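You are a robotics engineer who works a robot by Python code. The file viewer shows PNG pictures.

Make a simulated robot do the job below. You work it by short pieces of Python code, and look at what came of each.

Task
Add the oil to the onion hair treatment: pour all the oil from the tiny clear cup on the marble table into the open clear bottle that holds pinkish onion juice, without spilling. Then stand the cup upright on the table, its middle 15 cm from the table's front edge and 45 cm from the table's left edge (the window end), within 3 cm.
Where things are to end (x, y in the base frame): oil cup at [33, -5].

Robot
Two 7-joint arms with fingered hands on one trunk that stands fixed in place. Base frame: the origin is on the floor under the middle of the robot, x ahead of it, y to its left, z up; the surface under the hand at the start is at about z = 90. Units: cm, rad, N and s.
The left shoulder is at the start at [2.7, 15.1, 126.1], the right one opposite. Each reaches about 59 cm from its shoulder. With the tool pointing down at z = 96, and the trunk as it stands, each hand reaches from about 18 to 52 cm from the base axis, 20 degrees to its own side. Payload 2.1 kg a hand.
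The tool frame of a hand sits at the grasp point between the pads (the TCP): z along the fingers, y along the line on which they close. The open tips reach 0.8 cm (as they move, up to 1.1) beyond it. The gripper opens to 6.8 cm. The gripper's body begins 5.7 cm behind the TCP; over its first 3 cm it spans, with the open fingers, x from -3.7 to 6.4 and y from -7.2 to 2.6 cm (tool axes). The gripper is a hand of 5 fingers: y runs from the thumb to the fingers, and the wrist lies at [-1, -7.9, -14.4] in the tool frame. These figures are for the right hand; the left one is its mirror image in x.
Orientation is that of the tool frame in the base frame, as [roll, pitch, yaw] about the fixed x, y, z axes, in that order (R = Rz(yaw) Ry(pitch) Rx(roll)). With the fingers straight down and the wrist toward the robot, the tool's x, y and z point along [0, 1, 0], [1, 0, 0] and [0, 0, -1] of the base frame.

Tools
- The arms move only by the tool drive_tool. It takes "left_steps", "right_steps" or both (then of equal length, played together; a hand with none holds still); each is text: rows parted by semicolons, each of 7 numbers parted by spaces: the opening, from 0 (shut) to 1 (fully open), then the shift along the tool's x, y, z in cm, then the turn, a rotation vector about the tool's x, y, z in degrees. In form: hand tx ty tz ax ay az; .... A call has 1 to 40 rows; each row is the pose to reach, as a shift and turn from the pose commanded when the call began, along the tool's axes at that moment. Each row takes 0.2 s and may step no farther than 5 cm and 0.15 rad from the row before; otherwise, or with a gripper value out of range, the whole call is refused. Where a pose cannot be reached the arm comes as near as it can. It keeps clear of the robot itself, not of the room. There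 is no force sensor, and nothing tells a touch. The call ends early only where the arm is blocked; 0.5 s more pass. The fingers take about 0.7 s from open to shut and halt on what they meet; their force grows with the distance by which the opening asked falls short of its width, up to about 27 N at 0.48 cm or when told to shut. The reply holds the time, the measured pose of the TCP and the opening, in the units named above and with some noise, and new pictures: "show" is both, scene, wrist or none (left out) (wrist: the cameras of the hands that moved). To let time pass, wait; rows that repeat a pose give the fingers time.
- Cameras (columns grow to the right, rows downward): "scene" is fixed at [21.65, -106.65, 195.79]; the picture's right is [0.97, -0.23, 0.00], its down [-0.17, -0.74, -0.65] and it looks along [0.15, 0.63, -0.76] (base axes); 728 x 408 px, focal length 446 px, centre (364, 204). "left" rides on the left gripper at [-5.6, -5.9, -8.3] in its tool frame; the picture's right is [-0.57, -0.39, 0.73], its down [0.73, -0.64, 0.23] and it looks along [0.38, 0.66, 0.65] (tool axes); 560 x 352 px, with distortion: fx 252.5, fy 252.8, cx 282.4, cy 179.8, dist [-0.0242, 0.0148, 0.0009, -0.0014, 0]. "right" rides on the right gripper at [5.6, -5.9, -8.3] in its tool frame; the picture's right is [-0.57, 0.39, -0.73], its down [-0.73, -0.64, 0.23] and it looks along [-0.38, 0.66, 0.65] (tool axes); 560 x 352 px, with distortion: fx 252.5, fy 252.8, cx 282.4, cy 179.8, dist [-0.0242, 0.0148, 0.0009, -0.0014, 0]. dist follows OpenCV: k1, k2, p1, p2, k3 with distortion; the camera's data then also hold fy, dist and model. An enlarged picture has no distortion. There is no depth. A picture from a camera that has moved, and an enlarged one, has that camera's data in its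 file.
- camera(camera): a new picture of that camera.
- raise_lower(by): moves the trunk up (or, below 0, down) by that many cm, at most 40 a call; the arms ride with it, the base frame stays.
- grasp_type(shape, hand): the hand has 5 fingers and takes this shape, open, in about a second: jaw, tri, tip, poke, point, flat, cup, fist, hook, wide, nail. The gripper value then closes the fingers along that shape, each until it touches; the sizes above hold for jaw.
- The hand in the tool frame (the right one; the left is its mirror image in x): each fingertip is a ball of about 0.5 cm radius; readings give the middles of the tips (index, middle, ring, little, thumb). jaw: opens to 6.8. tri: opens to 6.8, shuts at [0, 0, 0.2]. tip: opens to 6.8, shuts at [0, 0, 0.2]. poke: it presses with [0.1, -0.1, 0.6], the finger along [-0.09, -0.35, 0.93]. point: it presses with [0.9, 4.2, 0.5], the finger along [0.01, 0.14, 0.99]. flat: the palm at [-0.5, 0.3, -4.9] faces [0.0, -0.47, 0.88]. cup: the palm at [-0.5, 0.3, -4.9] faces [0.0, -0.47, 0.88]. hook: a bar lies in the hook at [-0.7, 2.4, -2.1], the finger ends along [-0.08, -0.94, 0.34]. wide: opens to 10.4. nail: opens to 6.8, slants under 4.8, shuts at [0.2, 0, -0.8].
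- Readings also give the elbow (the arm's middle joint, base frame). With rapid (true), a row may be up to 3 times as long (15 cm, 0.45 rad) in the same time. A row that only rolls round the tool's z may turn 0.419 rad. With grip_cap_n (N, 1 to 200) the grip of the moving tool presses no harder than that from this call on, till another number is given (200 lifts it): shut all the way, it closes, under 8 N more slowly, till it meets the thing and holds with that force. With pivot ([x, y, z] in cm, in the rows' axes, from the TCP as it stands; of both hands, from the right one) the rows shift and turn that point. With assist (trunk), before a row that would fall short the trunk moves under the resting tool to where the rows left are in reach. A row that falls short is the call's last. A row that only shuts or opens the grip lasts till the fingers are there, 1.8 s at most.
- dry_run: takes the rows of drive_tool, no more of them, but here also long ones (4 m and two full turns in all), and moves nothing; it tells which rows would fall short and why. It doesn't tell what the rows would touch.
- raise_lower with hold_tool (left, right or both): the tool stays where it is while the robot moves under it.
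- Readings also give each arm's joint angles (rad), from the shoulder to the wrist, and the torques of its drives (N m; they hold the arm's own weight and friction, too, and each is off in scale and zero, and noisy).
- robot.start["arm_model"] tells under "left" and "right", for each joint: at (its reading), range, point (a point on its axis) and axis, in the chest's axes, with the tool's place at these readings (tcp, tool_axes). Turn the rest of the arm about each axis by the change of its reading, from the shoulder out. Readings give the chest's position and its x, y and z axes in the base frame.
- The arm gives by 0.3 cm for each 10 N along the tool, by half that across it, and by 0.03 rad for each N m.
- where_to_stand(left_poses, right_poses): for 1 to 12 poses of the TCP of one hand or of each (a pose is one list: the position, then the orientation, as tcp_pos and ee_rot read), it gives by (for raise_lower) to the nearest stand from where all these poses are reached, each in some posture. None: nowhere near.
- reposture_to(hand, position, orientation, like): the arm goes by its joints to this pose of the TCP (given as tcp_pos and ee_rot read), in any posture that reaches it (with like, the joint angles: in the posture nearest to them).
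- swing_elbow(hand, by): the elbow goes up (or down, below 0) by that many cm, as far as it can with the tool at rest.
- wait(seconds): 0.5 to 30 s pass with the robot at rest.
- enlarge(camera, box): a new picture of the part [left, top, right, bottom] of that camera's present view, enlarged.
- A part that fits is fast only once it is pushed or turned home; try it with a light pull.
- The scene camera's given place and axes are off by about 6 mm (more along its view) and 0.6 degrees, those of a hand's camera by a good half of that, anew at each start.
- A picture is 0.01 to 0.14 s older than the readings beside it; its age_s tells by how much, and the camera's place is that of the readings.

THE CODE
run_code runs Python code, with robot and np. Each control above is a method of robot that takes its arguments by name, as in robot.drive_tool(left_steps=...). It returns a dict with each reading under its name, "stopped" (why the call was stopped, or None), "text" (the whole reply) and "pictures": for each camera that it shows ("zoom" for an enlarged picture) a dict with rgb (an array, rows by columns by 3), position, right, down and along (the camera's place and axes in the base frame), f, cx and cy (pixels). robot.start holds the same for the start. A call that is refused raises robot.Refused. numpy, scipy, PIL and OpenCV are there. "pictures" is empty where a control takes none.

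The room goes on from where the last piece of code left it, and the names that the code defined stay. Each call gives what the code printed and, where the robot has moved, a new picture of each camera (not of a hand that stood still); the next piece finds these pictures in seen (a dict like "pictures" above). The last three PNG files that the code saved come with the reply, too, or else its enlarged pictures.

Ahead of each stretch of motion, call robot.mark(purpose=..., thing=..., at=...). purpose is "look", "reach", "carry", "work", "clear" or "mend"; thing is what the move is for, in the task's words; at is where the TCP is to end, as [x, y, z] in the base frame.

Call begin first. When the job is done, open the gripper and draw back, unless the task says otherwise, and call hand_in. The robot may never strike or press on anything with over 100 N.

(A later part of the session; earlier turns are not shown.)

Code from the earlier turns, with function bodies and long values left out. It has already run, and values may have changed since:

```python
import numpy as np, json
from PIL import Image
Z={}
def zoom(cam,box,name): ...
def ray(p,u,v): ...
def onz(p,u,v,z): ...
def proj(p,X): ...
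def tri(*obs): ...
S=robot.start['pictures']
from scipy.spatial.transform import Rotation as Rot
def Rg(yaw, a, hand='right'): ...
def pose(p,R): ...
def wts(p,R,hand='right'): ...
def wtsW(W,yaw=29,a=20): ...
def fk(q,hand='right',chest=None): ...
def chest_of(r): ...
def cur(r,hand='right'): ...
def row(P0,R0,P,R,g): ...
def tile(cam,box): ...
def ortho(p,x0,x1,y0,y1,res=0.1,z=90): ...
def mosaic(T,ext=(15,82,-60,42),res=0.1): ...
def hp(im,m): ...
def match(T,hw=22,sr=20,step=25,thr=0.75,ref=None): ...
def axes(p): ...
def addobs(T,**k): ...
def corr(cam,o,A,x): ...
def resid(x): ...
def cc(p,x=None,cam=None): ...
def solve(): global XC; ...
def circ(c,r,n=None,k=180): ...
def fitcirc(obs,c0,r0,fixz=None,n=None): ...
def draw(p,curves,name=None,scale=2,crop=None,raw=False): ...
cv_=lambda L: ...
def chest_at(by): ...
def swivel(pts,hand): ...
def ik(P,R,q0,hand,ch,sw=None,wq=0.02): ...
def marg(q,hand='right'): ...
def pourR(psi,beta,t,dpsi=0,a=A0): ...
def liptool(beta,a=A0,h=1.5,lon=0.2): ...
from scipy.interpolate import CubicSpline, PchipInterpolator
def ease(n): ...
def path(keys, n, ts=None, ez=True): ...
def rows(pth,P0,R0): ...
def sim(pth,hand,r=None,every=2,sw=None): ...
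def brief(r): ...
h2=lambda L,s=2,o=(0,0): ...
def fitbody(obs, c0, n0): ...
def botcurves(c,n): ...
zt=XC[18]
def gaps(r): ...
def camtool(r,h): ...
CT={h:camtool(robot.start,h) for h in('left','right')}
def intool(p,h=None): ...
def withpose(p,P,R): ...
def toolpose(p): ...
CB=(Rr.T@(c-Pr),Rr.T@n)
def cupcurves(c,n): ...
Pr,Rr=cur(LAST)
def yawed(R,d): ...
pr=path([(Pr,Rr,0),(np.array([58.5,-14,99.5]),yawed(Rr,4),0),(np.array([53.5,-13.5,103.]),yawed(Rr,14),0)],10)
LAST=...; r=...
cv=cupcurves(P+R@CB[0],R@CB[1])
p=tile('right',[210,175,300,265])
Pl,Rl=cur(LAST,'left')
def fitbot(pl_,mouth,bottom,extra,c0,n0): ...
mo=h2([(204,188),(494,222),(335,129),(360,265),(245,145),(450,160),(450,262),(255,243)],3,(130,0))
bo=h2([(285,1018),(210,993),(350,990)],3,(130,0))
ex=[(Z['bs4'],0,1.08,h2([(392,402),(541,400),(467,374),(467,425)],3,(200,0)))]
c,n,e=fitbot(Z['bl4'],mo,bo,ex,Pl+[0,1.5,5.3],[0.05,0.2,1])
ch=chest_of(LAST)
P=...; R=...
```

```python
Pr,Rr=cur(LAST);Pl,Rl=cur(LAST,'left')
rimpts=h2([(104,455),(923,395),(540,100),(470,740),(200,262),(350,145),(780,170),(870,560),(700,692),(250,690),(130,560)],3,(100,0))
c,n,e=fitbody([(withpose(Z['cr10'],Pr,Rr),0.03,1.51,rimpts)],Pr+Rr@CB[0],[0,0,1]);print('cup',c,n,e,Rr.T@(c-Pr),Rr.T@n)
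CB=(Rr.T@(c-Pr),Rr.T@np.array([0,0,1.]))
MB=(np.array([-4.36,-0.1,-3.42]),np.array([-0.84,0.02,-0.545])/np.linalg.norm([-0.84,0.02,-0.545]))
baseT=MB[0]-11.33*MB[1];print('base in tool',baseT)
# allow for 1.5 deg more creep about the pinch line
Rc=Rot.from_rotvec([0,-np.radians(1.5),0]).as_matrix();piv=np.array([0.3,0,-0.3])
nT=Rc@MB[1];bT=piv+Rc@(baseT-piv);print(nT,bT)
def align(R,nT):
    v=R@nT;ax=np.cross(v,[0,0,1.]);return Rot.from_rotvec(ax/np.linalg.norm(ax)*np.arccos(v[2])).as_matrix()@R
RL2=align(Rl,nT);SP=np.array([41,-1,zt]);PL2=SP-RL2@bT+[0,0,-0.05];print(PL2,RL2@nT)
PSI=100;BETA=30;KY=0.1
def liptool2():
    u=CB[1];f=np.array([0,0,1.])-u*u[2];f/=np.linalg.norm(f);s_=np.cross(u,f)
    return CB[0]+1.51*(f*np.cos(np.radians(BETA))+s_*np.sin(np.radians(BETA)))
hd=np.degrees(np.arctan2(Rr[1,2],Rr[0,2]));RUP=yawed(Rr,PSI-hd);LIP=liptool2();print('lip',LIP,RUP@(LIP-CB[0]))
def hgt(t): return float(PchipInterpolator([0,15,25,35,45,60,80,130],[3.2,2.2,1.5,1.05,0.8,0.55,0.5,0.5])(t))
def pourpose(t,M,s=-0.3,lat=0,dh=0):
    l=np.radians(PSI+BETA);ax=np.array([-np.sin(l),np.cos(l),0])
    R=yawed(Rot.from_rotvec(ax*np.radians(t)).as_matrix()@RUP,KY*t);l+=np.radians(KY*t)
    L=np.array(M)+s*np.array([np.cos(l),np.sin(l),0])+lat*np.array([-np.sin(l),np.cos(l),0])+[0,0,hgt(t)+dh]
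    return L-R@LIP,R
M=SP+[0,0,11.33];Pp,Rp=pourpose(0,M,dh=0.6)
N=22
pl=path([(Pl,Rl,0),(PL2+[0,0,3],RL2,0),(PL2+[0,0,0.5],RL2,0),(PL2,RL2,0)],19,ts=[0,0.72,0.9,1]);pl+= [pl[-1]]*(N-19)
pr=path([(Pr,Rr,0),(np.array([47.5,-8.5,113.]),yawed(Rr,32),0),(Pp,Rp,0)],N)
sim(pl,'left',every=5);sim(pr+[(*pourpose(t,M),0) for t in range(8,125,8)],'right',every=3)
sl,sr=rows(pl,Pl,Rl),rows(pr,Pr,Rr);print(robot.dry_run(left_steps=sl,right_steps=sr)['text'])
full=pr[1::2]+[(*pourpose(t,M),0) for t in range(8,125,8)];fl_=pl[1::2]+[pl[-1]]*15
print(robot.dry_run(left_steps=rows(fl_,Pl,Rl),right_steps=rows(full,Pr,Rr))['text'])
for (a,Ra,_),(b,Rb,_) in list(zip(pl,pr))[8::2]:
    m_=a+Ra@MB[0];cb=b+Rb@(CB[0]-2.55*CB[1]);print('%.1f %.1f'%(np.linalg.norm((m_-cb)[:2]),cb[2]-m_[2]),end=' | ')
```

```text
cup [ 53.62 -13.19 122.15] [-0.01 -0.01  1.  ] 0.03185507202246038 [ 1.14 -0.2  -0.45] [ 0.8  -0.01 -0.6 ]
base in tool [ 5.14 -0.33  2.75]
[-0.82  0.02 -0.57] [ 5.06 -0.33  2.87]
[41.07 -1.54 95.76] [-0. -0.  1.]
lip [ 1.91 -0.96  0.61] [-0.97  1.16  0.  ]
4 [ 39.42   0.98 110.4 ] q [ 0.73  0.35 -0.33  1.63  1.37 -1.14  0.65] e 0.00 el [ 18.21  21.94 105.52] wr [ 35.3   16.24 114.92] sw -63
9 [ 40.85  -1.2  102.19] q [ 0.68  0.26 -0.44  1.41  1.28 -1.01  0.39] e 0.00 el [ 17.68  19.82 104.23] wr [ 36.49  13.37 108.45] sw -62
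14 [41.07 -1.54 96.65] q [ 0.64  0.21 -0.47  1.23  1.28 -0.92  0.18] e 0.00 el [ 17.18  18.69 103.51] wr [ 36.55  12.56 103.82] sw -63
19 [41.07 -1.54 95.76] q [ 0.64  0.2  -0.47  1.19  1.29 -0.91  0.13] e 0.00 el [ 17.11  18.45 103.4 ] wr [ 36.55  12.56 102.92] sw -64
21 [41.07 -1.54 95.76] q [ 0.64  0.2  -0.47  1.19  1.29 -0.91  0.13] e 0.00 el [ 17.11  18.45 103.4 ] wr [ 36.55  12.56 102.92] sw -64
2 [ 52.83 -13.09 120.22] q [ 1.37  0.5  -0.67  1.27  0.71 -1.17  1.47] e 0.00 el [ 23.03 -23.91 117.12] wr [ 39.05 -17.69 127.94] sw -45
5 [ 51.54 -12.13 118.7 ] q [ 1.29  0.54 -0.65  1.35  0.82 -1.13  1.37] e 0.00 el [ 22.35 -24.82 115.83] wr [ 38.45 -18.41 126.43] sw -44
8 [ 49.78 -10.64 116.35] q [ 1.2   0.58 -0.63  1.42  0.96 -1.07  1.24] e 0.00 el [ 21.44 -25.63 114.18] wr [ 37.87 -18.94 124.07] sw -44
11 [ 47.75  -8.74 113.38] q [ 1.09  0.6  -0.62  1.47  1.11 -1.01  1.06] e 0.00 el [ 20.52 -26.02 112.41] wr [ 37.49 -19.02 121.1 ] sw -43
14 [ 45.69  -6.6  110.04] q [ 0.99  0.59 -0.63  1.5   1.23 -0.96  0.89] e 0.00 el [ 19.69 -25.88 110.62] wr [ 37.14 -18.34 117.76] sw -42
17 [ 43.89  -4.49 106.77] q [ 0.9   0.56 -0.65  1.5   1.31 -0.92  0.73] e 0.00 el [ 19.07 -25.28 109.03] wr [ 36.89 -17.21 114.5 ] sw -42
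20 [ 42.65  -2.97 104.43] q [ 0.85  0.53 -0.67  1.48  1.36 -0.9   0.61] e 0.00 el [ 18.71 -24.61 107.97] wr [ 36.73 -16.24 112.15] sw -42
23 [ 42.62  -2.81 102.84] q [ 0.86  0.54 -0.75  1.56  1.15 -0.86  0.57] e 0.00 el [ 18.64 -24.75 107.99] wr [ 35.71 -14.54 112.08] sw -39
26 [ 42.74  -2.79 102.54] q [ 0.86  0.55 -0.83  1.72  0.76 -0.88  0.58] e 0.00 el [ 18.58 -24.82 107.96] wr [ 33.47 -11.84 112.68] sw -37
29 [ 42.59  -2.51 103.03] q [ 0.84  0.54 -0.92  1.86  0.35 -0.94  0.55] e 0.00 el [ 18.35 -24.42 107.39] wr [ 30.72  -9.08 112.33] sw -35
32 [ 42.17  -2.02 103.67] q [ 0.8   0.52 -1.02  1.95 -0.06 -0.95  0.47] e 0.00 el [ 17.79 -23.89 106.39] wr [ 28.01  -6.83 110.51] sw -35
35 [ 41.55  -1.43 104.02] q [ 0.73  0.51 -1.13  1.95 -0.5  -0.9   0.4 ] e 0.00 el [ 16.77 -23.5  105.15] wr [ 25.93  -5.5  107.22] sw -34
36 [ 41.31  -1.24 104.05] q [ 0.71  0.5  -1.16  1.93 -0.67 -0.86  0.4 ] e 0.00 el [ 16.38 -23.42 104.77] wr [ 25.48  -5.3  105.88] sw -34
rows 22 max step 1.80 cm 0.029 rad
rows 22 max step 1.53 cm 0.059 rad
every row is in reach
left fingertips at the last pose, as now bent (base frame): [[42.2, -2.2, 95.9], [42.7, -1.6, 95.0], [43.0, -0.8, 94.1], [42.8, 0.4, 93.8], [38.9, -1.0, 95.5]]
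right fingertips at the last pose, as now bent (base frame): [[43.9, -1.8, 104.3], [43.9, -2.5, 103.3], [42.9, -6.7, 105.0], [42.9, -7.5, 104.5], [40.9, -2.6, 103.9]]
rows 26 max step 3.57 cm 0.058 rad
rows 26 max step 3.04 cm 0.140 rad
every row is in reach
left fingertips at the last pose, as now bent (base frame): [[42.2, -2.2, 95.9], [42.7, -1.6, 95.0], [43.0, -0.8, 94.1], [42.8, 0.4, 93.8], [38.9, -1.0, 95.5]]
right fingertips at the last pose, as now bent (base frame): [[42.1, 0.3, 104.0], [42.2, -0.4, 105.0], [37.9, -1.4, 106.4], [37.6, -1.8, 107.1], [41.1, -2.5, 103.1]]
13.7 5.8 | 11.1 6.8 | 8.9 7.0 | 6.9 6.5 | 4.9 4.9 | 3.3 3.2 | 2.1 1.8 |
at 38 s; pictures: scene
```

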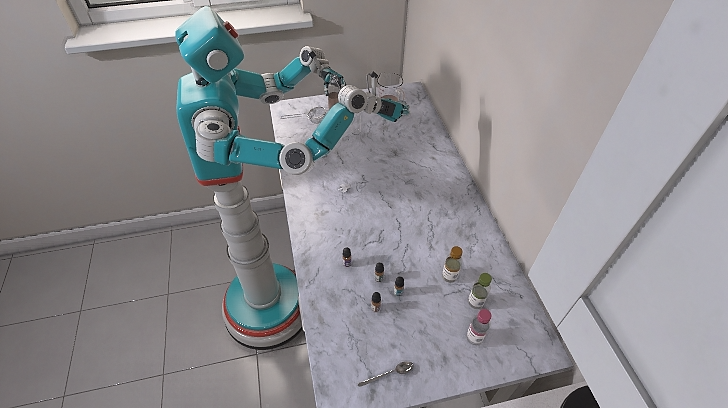

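```python
robot.mark(purpose='carry',thing='oil cup',at=[float(v) for v in Pp])
r=robot.drive_tool(left_steps=sl,right_steps=sr);LAST=r;brief(r);print(PL2,Pp);print(r['right_fingertips'],r['left_fingertips'])
Pr,Rr=cur(LAST);Pl,Rl=cur(LAST,'left')
cv=cupcurves(Pr+Rr@CB[0],Rr@CB[1])+botcurves(M,np.array([0,0,1.]))[:2]
Z['l5']=tile('left',[170,0,470,340]);draw(Z['l5'],cv,'m1',scale=3,crop=(120,0,440,350))
Z['r5']=tile('right',[140,160,340,350]);draw(Z['r5'],cv,'m2',scale=3,crop=(90,0,470,350))
u=proj(cc(S['scene'],cam='scene'),M+[0,0,-3])[0];Z['s5']=tile('scene',[int(u[0])-30,int(u[1])-28,int(u[0])+30,int(u[1])+28]);draw(Z['s5'],cv,'m3',scale=3,crop=(200,0,520,408));
```

```text
t 42.4 stopped None
left [41.13 -1.39 95.68] rot [3.109, 0.968, 1.277] w 2.49 q [0.62, 0.215, -0.457, 1.225, 1.293, -0.913, 0.136] el [16.7, 18.49, 103.11]
right [ 42.44  -2.63 103.85] rot [-3.13, -0.94, 1.725] w 2.13 q [0.831, 0.524, -0.67, 1.504, 1.337, -0.894, 0.621] el [18.18, -24.71, 107.52]
chest [1.58, 0.06, 120.19] [0.0532, -0.0005, 0.9986]
["left joints allow a turn about the tool's z of: [0.698, -1.745]", "right joints allow a turn about the tool's z of: [1.745, -1.047]"]
[41.07 -1.54 95.76] [ 42.4   -2.66 103.95]
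[[0.68, 1.44, 0.16], [-0.55, 1.34, 0.21], [-1.51, -0.37, -4.06], [-2.33, -0.45, -4.39], [0.17, -1.73, 0.21]] [[-0.42, 1.39, 0.33], [0.59, 1.59, 0.23], [1.87, 1.67, 0.05], [2.84, 1.18, -0.84], [0.04, -2.19, 0.17]]
at 43 s; pictures: scene, right, left, m1.png, m2.png, m3.png
```

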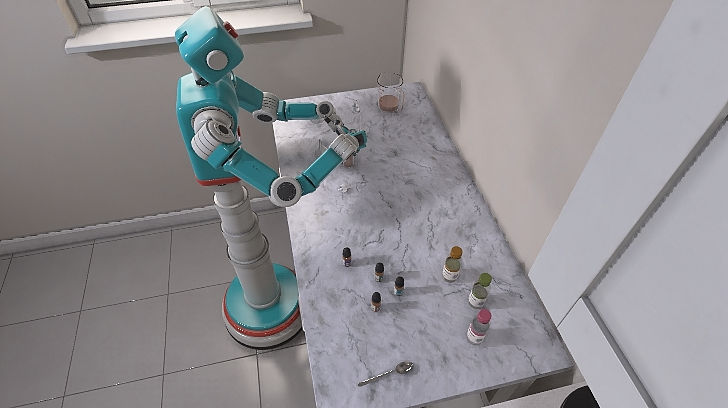

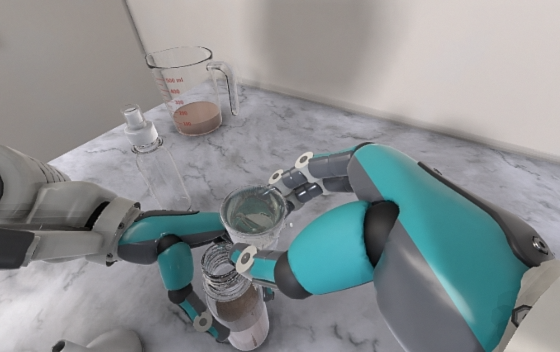

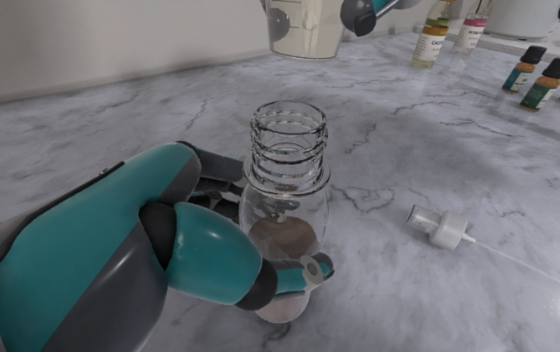

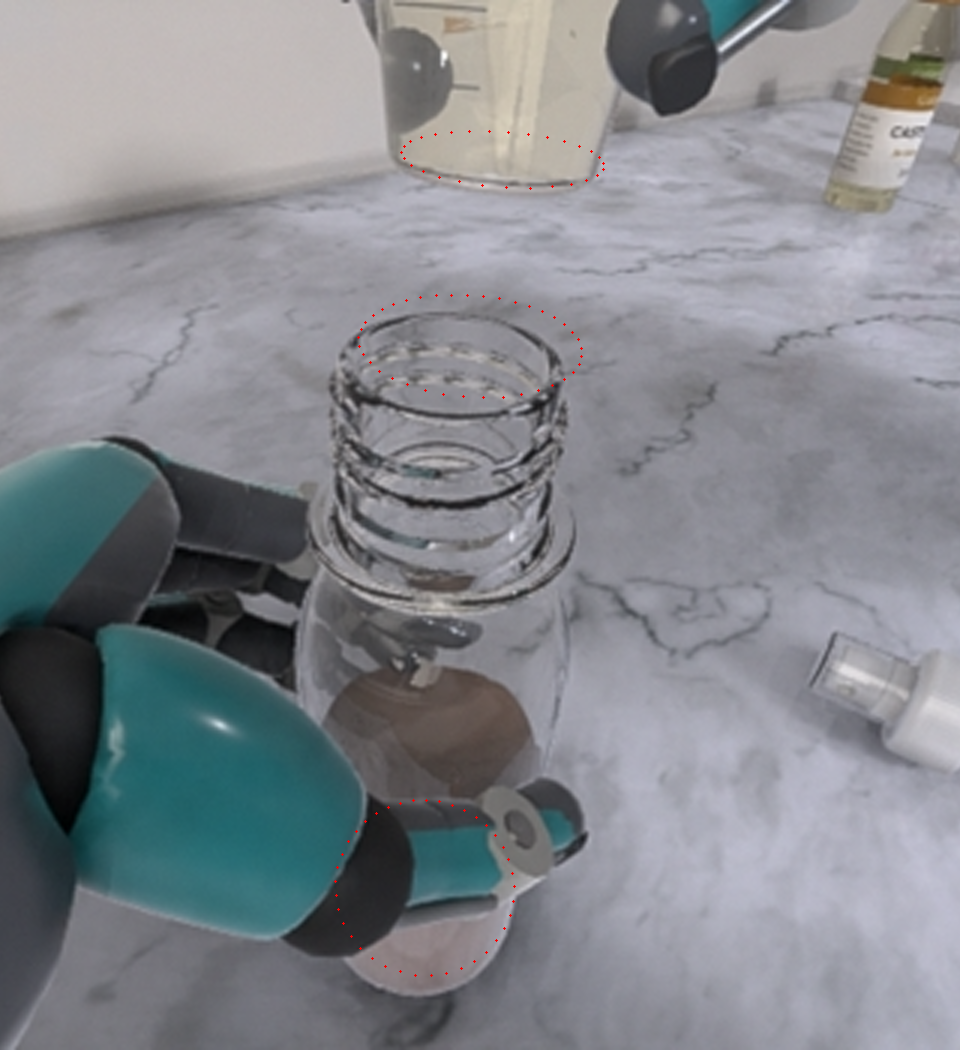

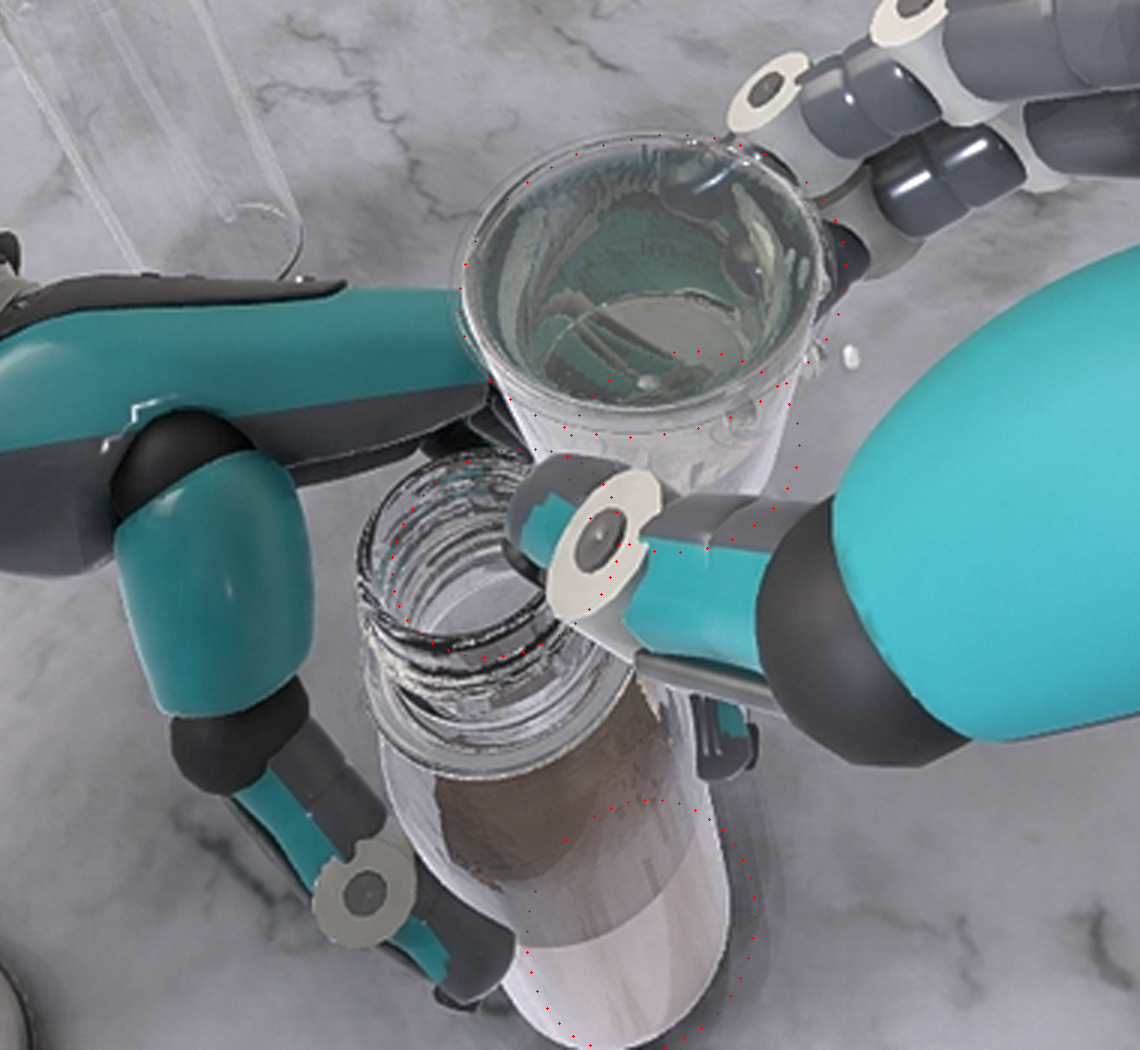

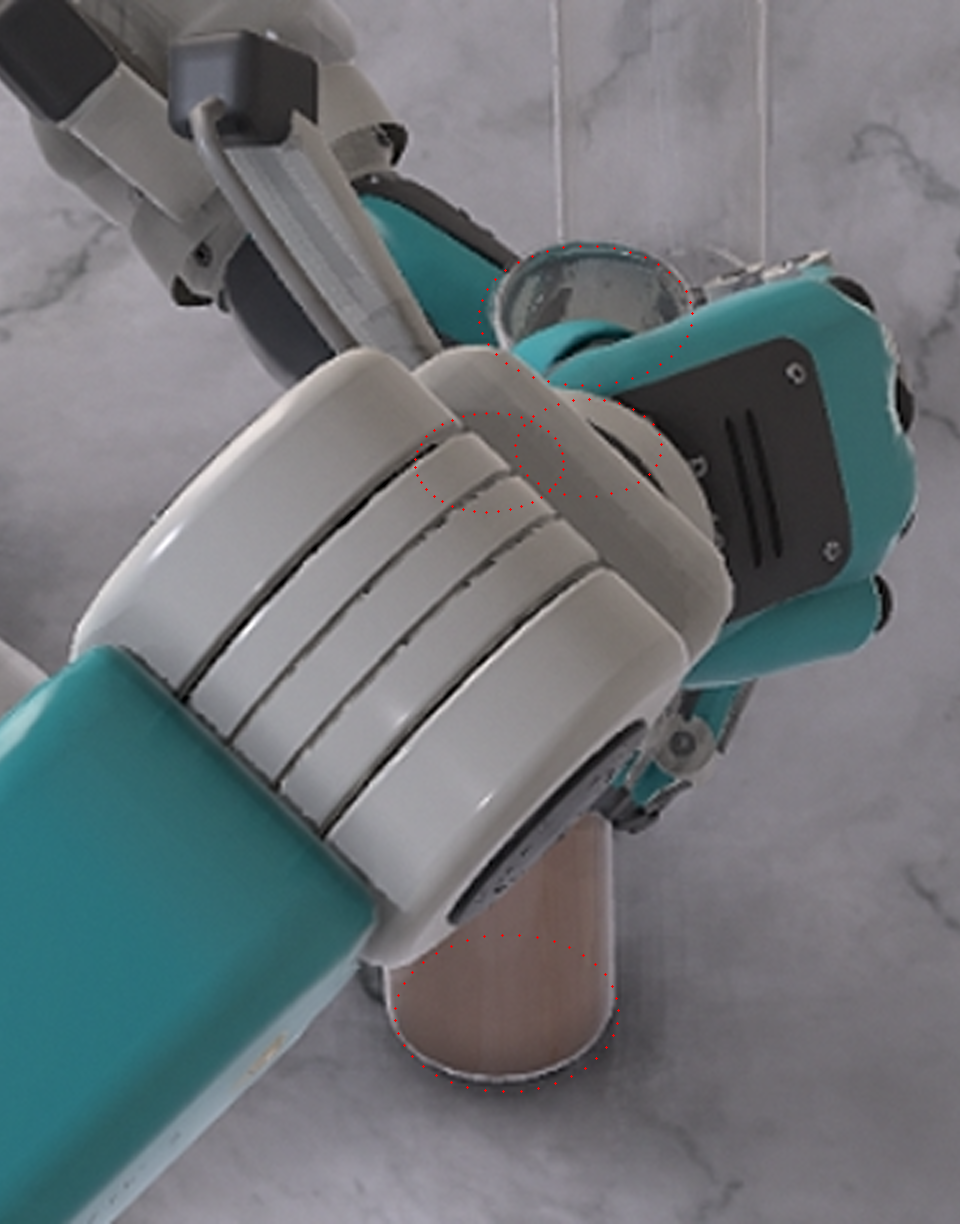

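```python
X=onz(cc(Z['r5']),90+850/3,355/3,zt);print('speck on table at',X)
u=proj(cc(seen['right'],cam='right'),X)[0];p=tile('right',[int(u[0])-22,int(u[1])-16,int(u[0])+18,int(u[1])+14]);a1=draw(p,[],scale=1)
u=proj(cc(S['scene'],cam='scene'),X)[0];p=tile('scene',[int(u[0])-35,int(u[1])-20,int(u[0])+45,int(u[1])+45]);draw(p,[X[None]],'m2',scale=2)
Image.fromarray(a1).save('m1.png')
Z['r6']=tile('right',[195,235,255,290]);Z['l6']=tile('left',[235,20,355,150])
Image.fromarray(np.hstack([draw(Z['r6'],[],scale=2,crop=(60,0,500,350)),draw(Z['l6'],[],scale=2,crop=(100,0,460,350))])).save('m3.png')
```

```text
speck on table at [51.65  1.59 90.01]
at 43 s; pictures: m2.png, m1.png, m3.png
```

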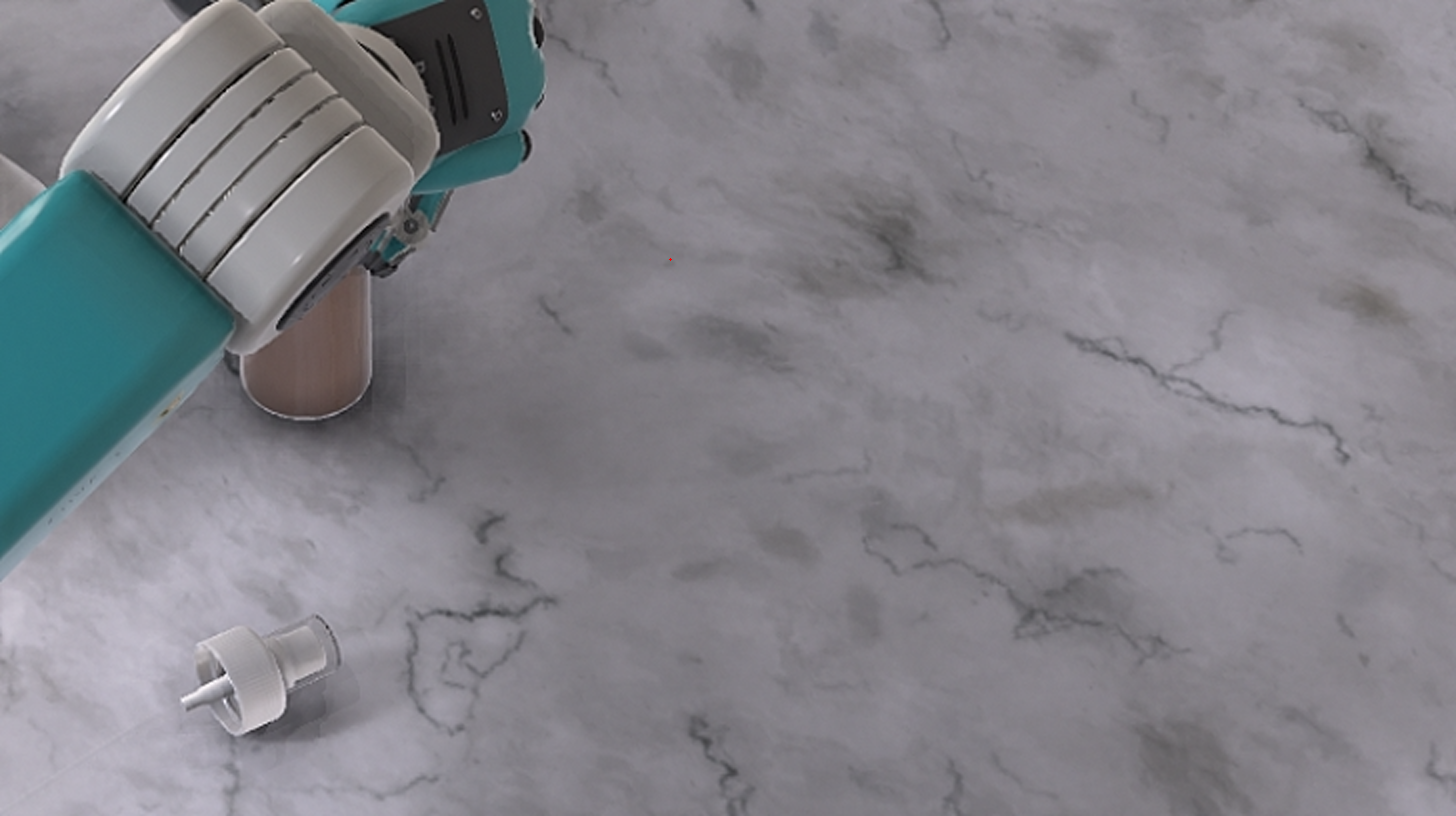

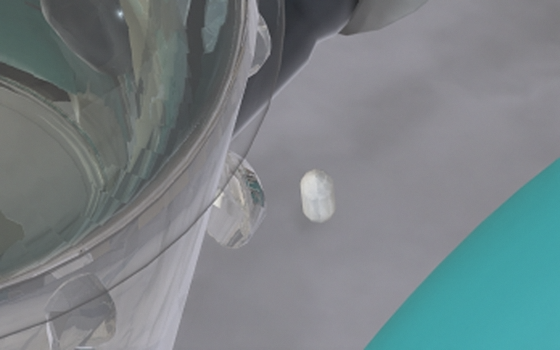

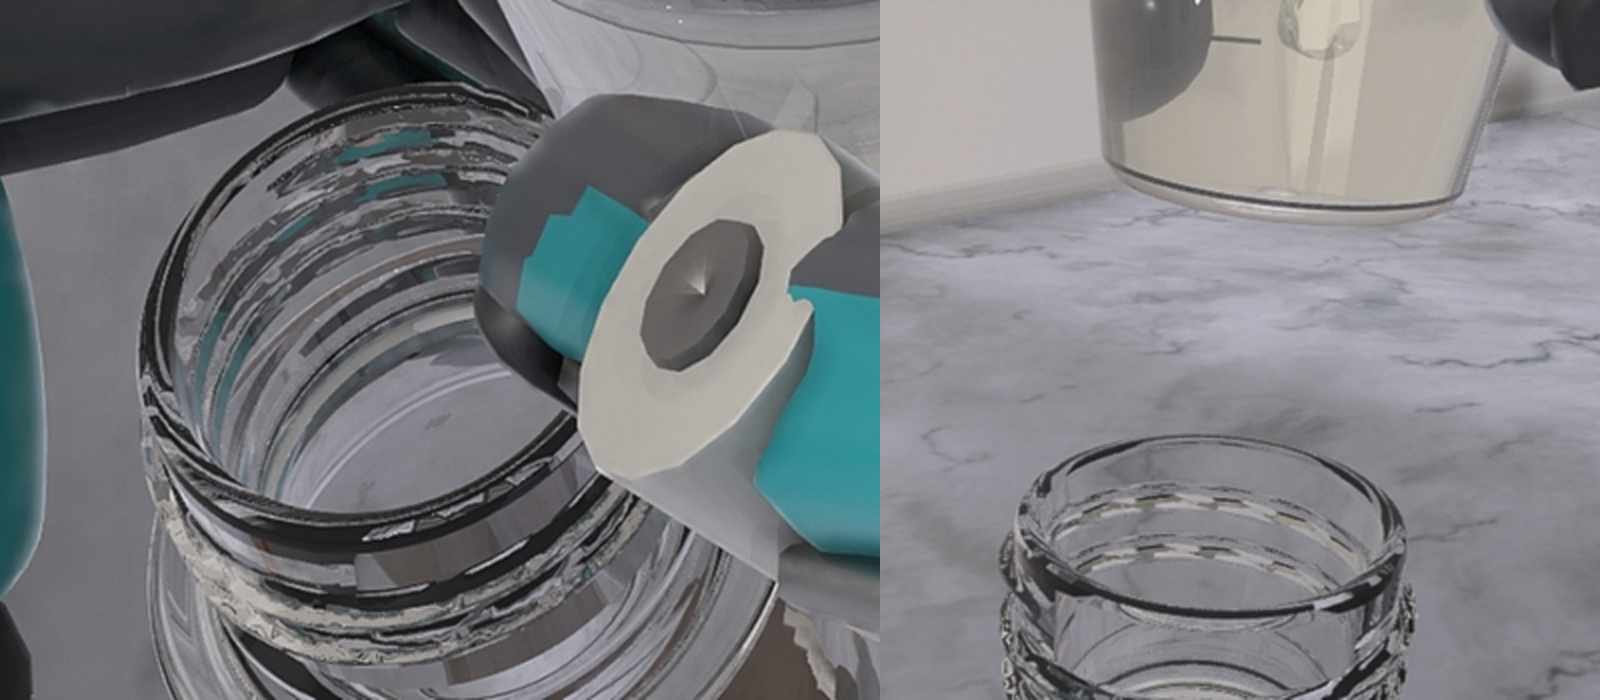

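```python
Z['r7']=tile('right',[210,175,305,265]);draw(Z['r7'],[],'m1',scale=3,crop=(90,0,470,350))
Z['l7']=tile('left',[250,0,380,75]);draw(Z['l7'],[],'m2',scale=2)
r=robot.camera(camera='left');print(r['text'],r['pictures']['left']['age_s'])
```

```text
taken 0.032
at 43 s; pictures: m1.png, m2.png
```

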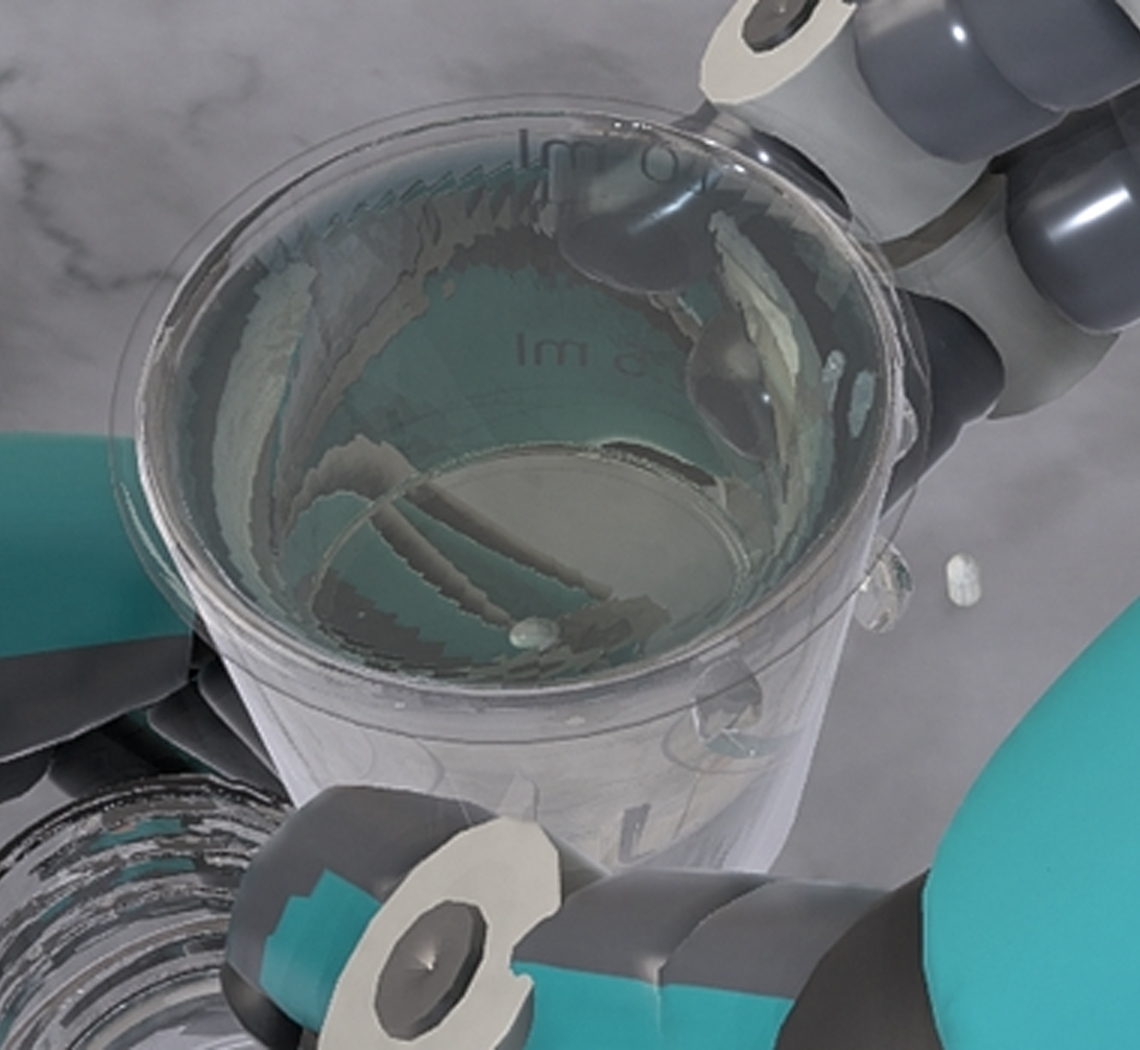

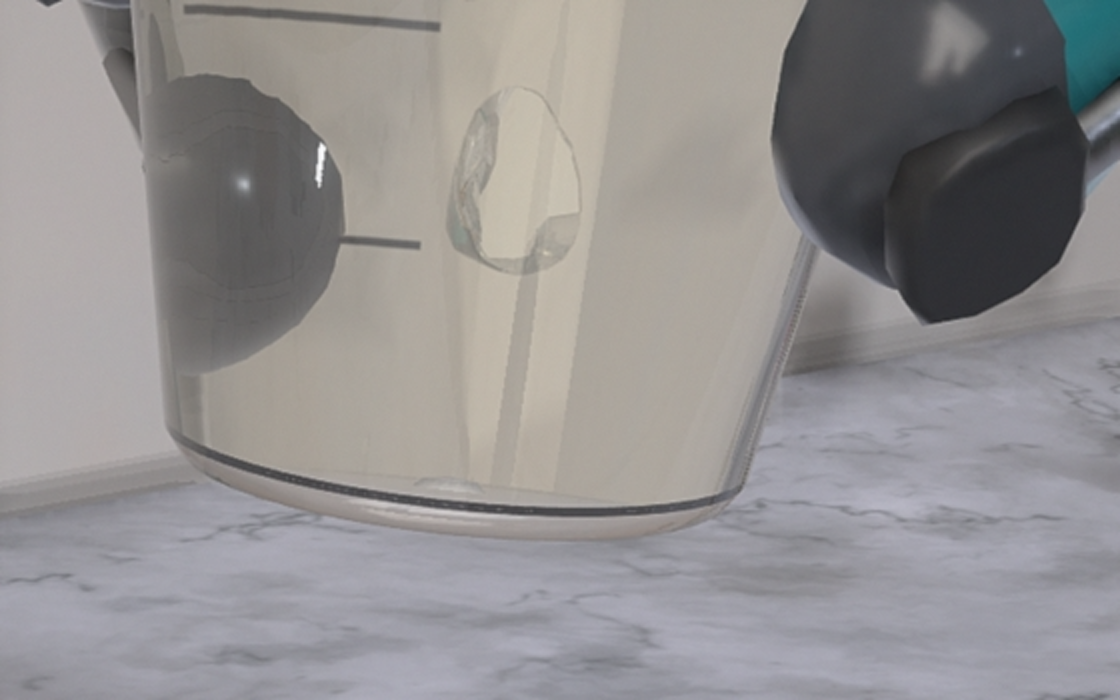

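```python
Pr,Rr=cur(LAST);Pl,Rl=cur(LAST,'left')
mR=h2([(142,335),(420,83),(250,145),(175,240),(350,545),(200,497),(560,475),(520,100)],2,(60,0))
mL=h2([(1012-880,525),(1405-880,545),(1200-880,433),(1210-880,617),(1075-880,455),(1340-880,465),(1080-880,592),(1340-880,607)],2,(100,0))
rimpts=h2([(109,450),(931,400),(540,93),(480,743),(200,255),(350,142),(790,168),(885,545),(250,685),(135,560)],3,(90,0))
botL=h2([(168,432),(744,490),(560,540),(300,512),(680,525)],2)
print('cam poses',toolpose(Z['r7'])[0],toolpose(Z['l7'])[0],Pr,Pl)
pr7,pr6=withpose(Z['r7'],Pr,Rr),withpose(Z['r6'],Pr,Rr);pl6,pl7=withpose(Z['l6'],Pl,Rl),withpose(Z['l7'],Pl,Rl)
c,n,e=fitbody([(pr7,0.03,1.51,rimpts)],Pr+Rr@CB[0],[0,0,1]);print('cup R',c,n,e,Rr.T@(c-Pr),Rr.T@n);cR=c
c2,n2,e=fitbody([(pr7,0.03,1.51,rimpts),(pl7,2.48,1.03,botL)],Pr+Rr@CB[0],[0,0,1]);print('cup R+L',c2,n2,e)
print('cup bottom L',fitcirc([(pl7,botL)],c-[0,0,2.5],1.05,fixz=c[2]-2.48))
print('mouth R',fitcirc([(pr6,mR)],M,1.08,fixz=101.33));print('mouth L',fitcirc([(pl6,mL)],M,1.08,fixz=101.33));mm,e=fitcirc([(pr6,mR),(pl6,mL)],M,1.08);print('mouth both',mm,e)
cv=cupcurves(c,n)+[circ(mm[:3],mm[3],k=40)]
Image.fromarray(np.hstack([draw(pr6,cv,scale=2,crop=(60,0,500,350)),draw(pl6,cv,scale=2,crop=(100,0,460,350))])).save('m3.png')
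```

```text
cam poses [ 42.44  -2.51 103.79] [41.11 -1.35 95.52] [ 42.44  -2.63 103.85] [41.13 -1.39 95.68]
cup R [ 42.21  -2.37 105.06] [-0.01 -0.03  1.  ] 0.026415817155201828 [ 1.15 -0.19 -0.48] [ 0.79 -0.02 -0.61]
cup R+L [ 42.19  -2.4  105.11] [-0.01 -0.04  1.  ] 0.05964124358268083
cup bottom L (array([ 42.47,  -2.53, 102.56,   1.12]), np.float64(0.011194428009620247))
mouth R (array([ 40.87,  -0.76, 101.34,   1.06]), np.float64(0.030880201122428768))
mouth L (array([ 41.04,  -0.85, 101.34,   1.09]), np.float64(0.026827795118769593))
mouth both [ 40.89  -0.78 101.39   1.06] 0.06576301781298831
at 43 s; pictures: m3.png
```

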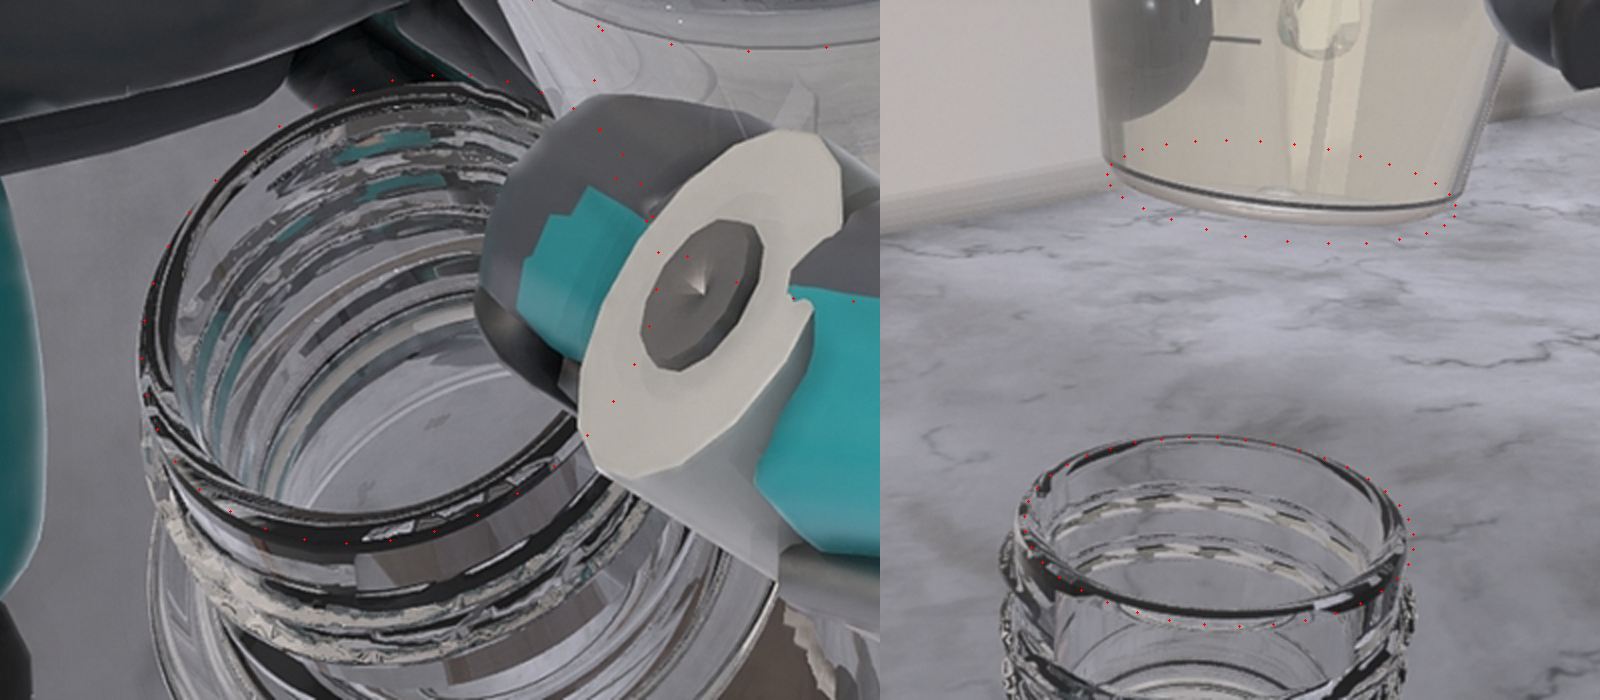

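```python
M=np.array([40.9,-0.78,101.36])
u_=np.array([0.80,-0.015,-0.60]);u_/=np.linalg.norm(u_);CB=(np.array([1.15,-0.19,-0.48]),u_);LIP=liptool2()
RUP=align(Rr,CB[1]);d_=RUP@(LIP-CB[0]);RUP=yawed(RUP,PSI+BETA-np.degrees(np.arctan2(d_[1],d_[0])));print(Rot.from_matrix(RUP@Rr.T).as_rotvec(degrees=True),Pr+Rr@LIP)
def hgt(t): return float(PchipInterpolator([0,8,15,20,25,30,35,45,60,80,130],[3.3,2.85,2.58,2.26,1.86,1.55,1.3,0.93,0.56,0.4,0.4])(t))
L0=Pr+Rr@LIP;pr=[]
for i,t in enumerate([0.5,1.5,3,5,7.5,10,12.5,15,17.5,20]):
    P,R=pourpose(t,M,s=0.1);w=min(1,(i+1)/4);w=w*w*(3-2*w);P00,R00=pourpose(0,M,s=0.1)
    pr.append((P+(1-w)*(Pr-P00),Rot.from_rotvec((1-w)*Rot.from_matrix(Rr@R00.T).as_rotvec()).as_matrix()@R,0))
robot.mark(purpose='work',thing='oil cup',at=[float(v) for v in pr[-1][0]])
r=robot.drive_tool(right_steps=rows(pr,Pr,Rr),show='wrist');LAST=r;CMD=pr[-1][:2]
Z['l8']=tile('left',[225,0,365,170]);Z['r8']=tile('right',[170,170,310,320])
brief(r)
def state():
    P,R=cur(LAST);n=R@CB[1];t=np.degrees(np.arccos(n[2]));l=np.r_[n[:2],0];l/=np.linalg.norm(l)
    lo=l-n*(l@n);lo/=np.linalg.norm(lo);lo=lo if lo[2]<0 else -lo;L=P+R@CB[0]+1.51*lo;d=L-M
    print('tilt %.1f az %.0f lip s %.2f lat %.2f h %.2f'%(t,np.degrees(np.arctan2(l[1],l[0])),d@l,d@np.cross([0,0,1],l),d[2]))
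state()
draw(Z['l8'],[],'m1',scale=3,crop=(120,0,440,350));draw(Z['r8'],[],'m2',scale=3,crop=(110,0,450,350));
```

```text
[-0.8   0.34 -0.01] [ 41.24  -1.22 105.07]
rows 10 max step 0.26 cm 0.044 rad
t 45.1 stopped None
left [41.14 -1.38 95.69] rot [3.106, 0.968, 1.274] w 2.49 q [0.62, 0.215, -0.457, 1.225, 1.293, -0.913, 0.136] el [16.7, 18.49, 103.11]
right [ 42.37  -2.35 103.21] rot [2.937, -0.619, 1.91] w 2.13 q [0.86, 0.545, -0.77, 1.651, 1.011, -0.895, 0.665] el [18.52, -24.75, 108.07]
chest [1.58, 0.07, 120.19] [0.0532, -0.0004, 0.9986]
["right joints allow a turn about the tool's z of: [2.094, -1.396]"]
tilt 19.9 az 133 lip s 0.01 lat -0.02 h 2.35
at 45 s; pictures: scene, right, m1.png, m2.png
```

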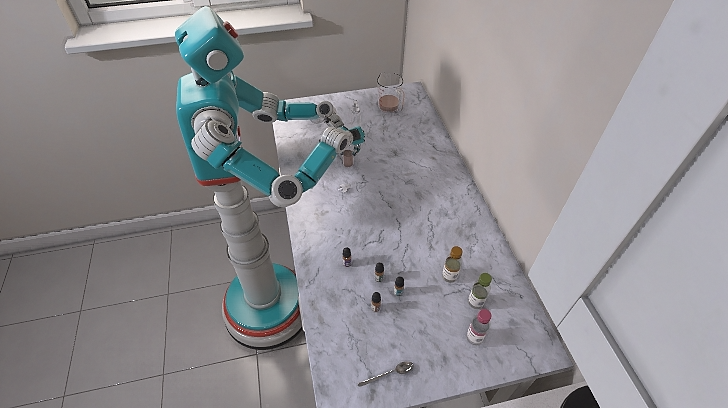

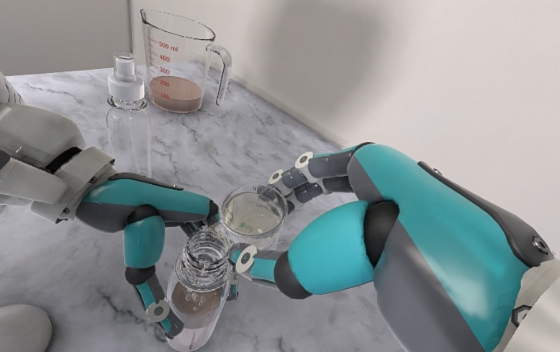

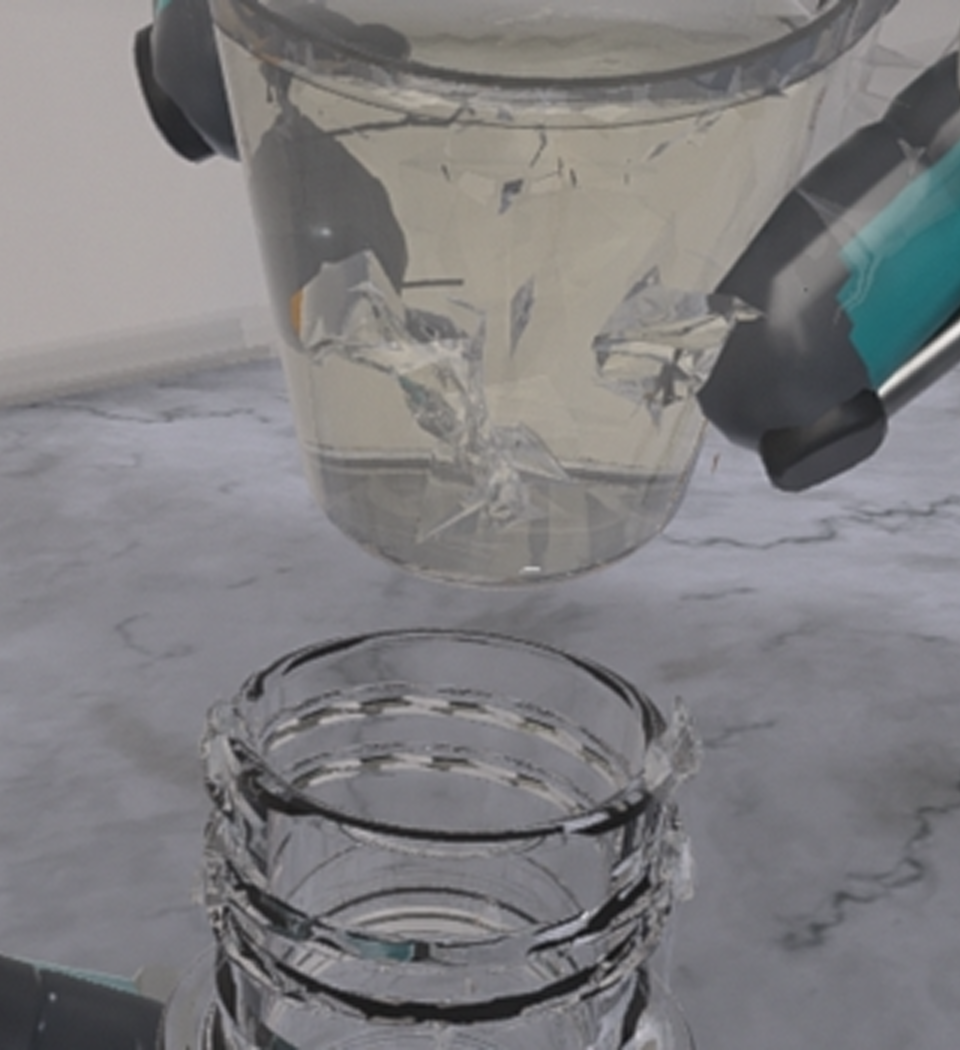

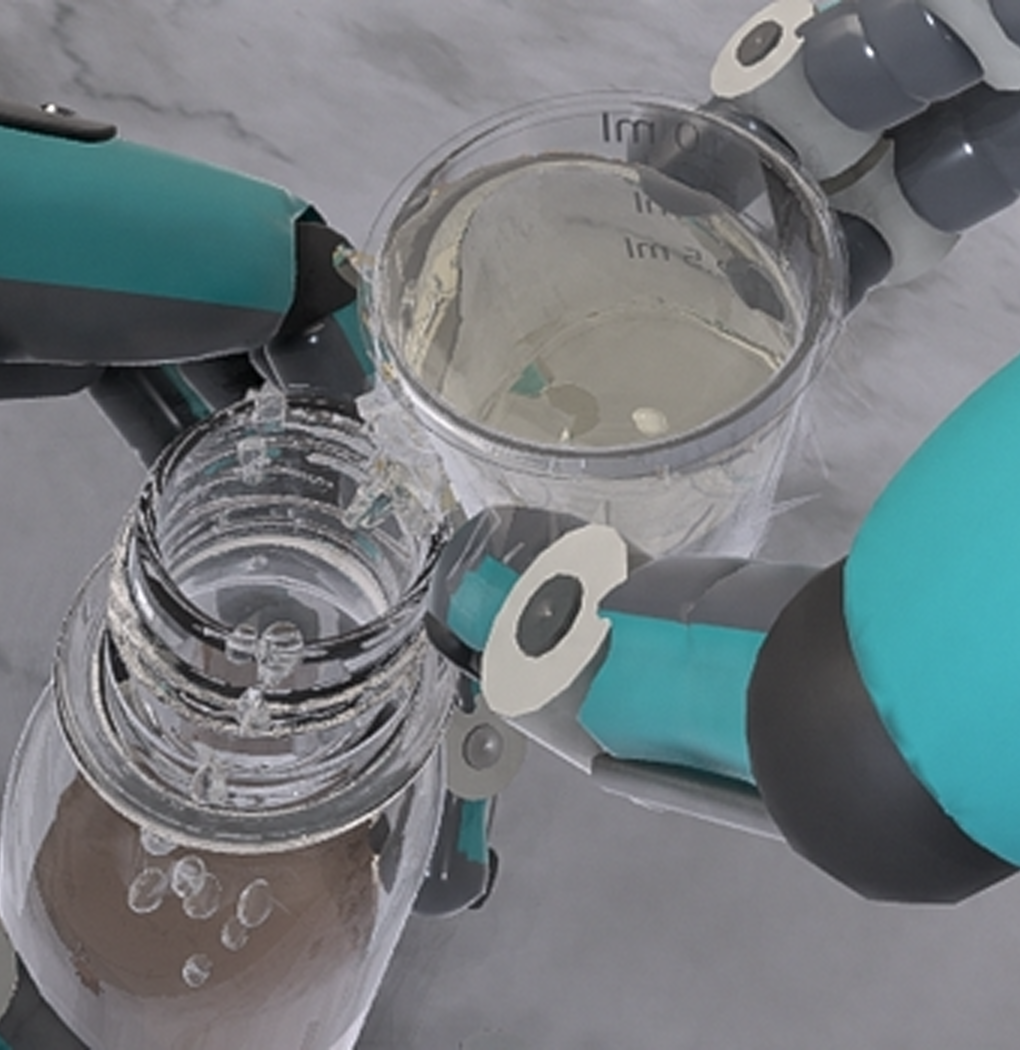

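```python
Z['l9']=tile('left',[215,0,375,340]);Z['l9b']=tile('left',[225,0,365,170]);Z['r9']=tile('right',[150,200,290,352])
Image.fromarray(np.hstack([draw(Z['l9'],[],scale=3,crop=(180,0,380,350)),draw(Z['l9b'],[],scale=3,crop=(120,0,440,350))])).save('m1.png');draw(Z['r9'],[],'m2',scale=3,crop=(90,0,450,350))
u=proj(cc(S['scene'],cam='scene'),M+[0,0,-7])[0];Z['s9']=tile('scene',[int(u[0])-24,int(u[1])-22,int(u[0])+24,int(u[1])+22]);draw(Z['s9'],[],'m3',scale=3,crop=(200,0,520,408));
```

```text
at 48 s; pictures: m1.png, m2.png, m3.png
```

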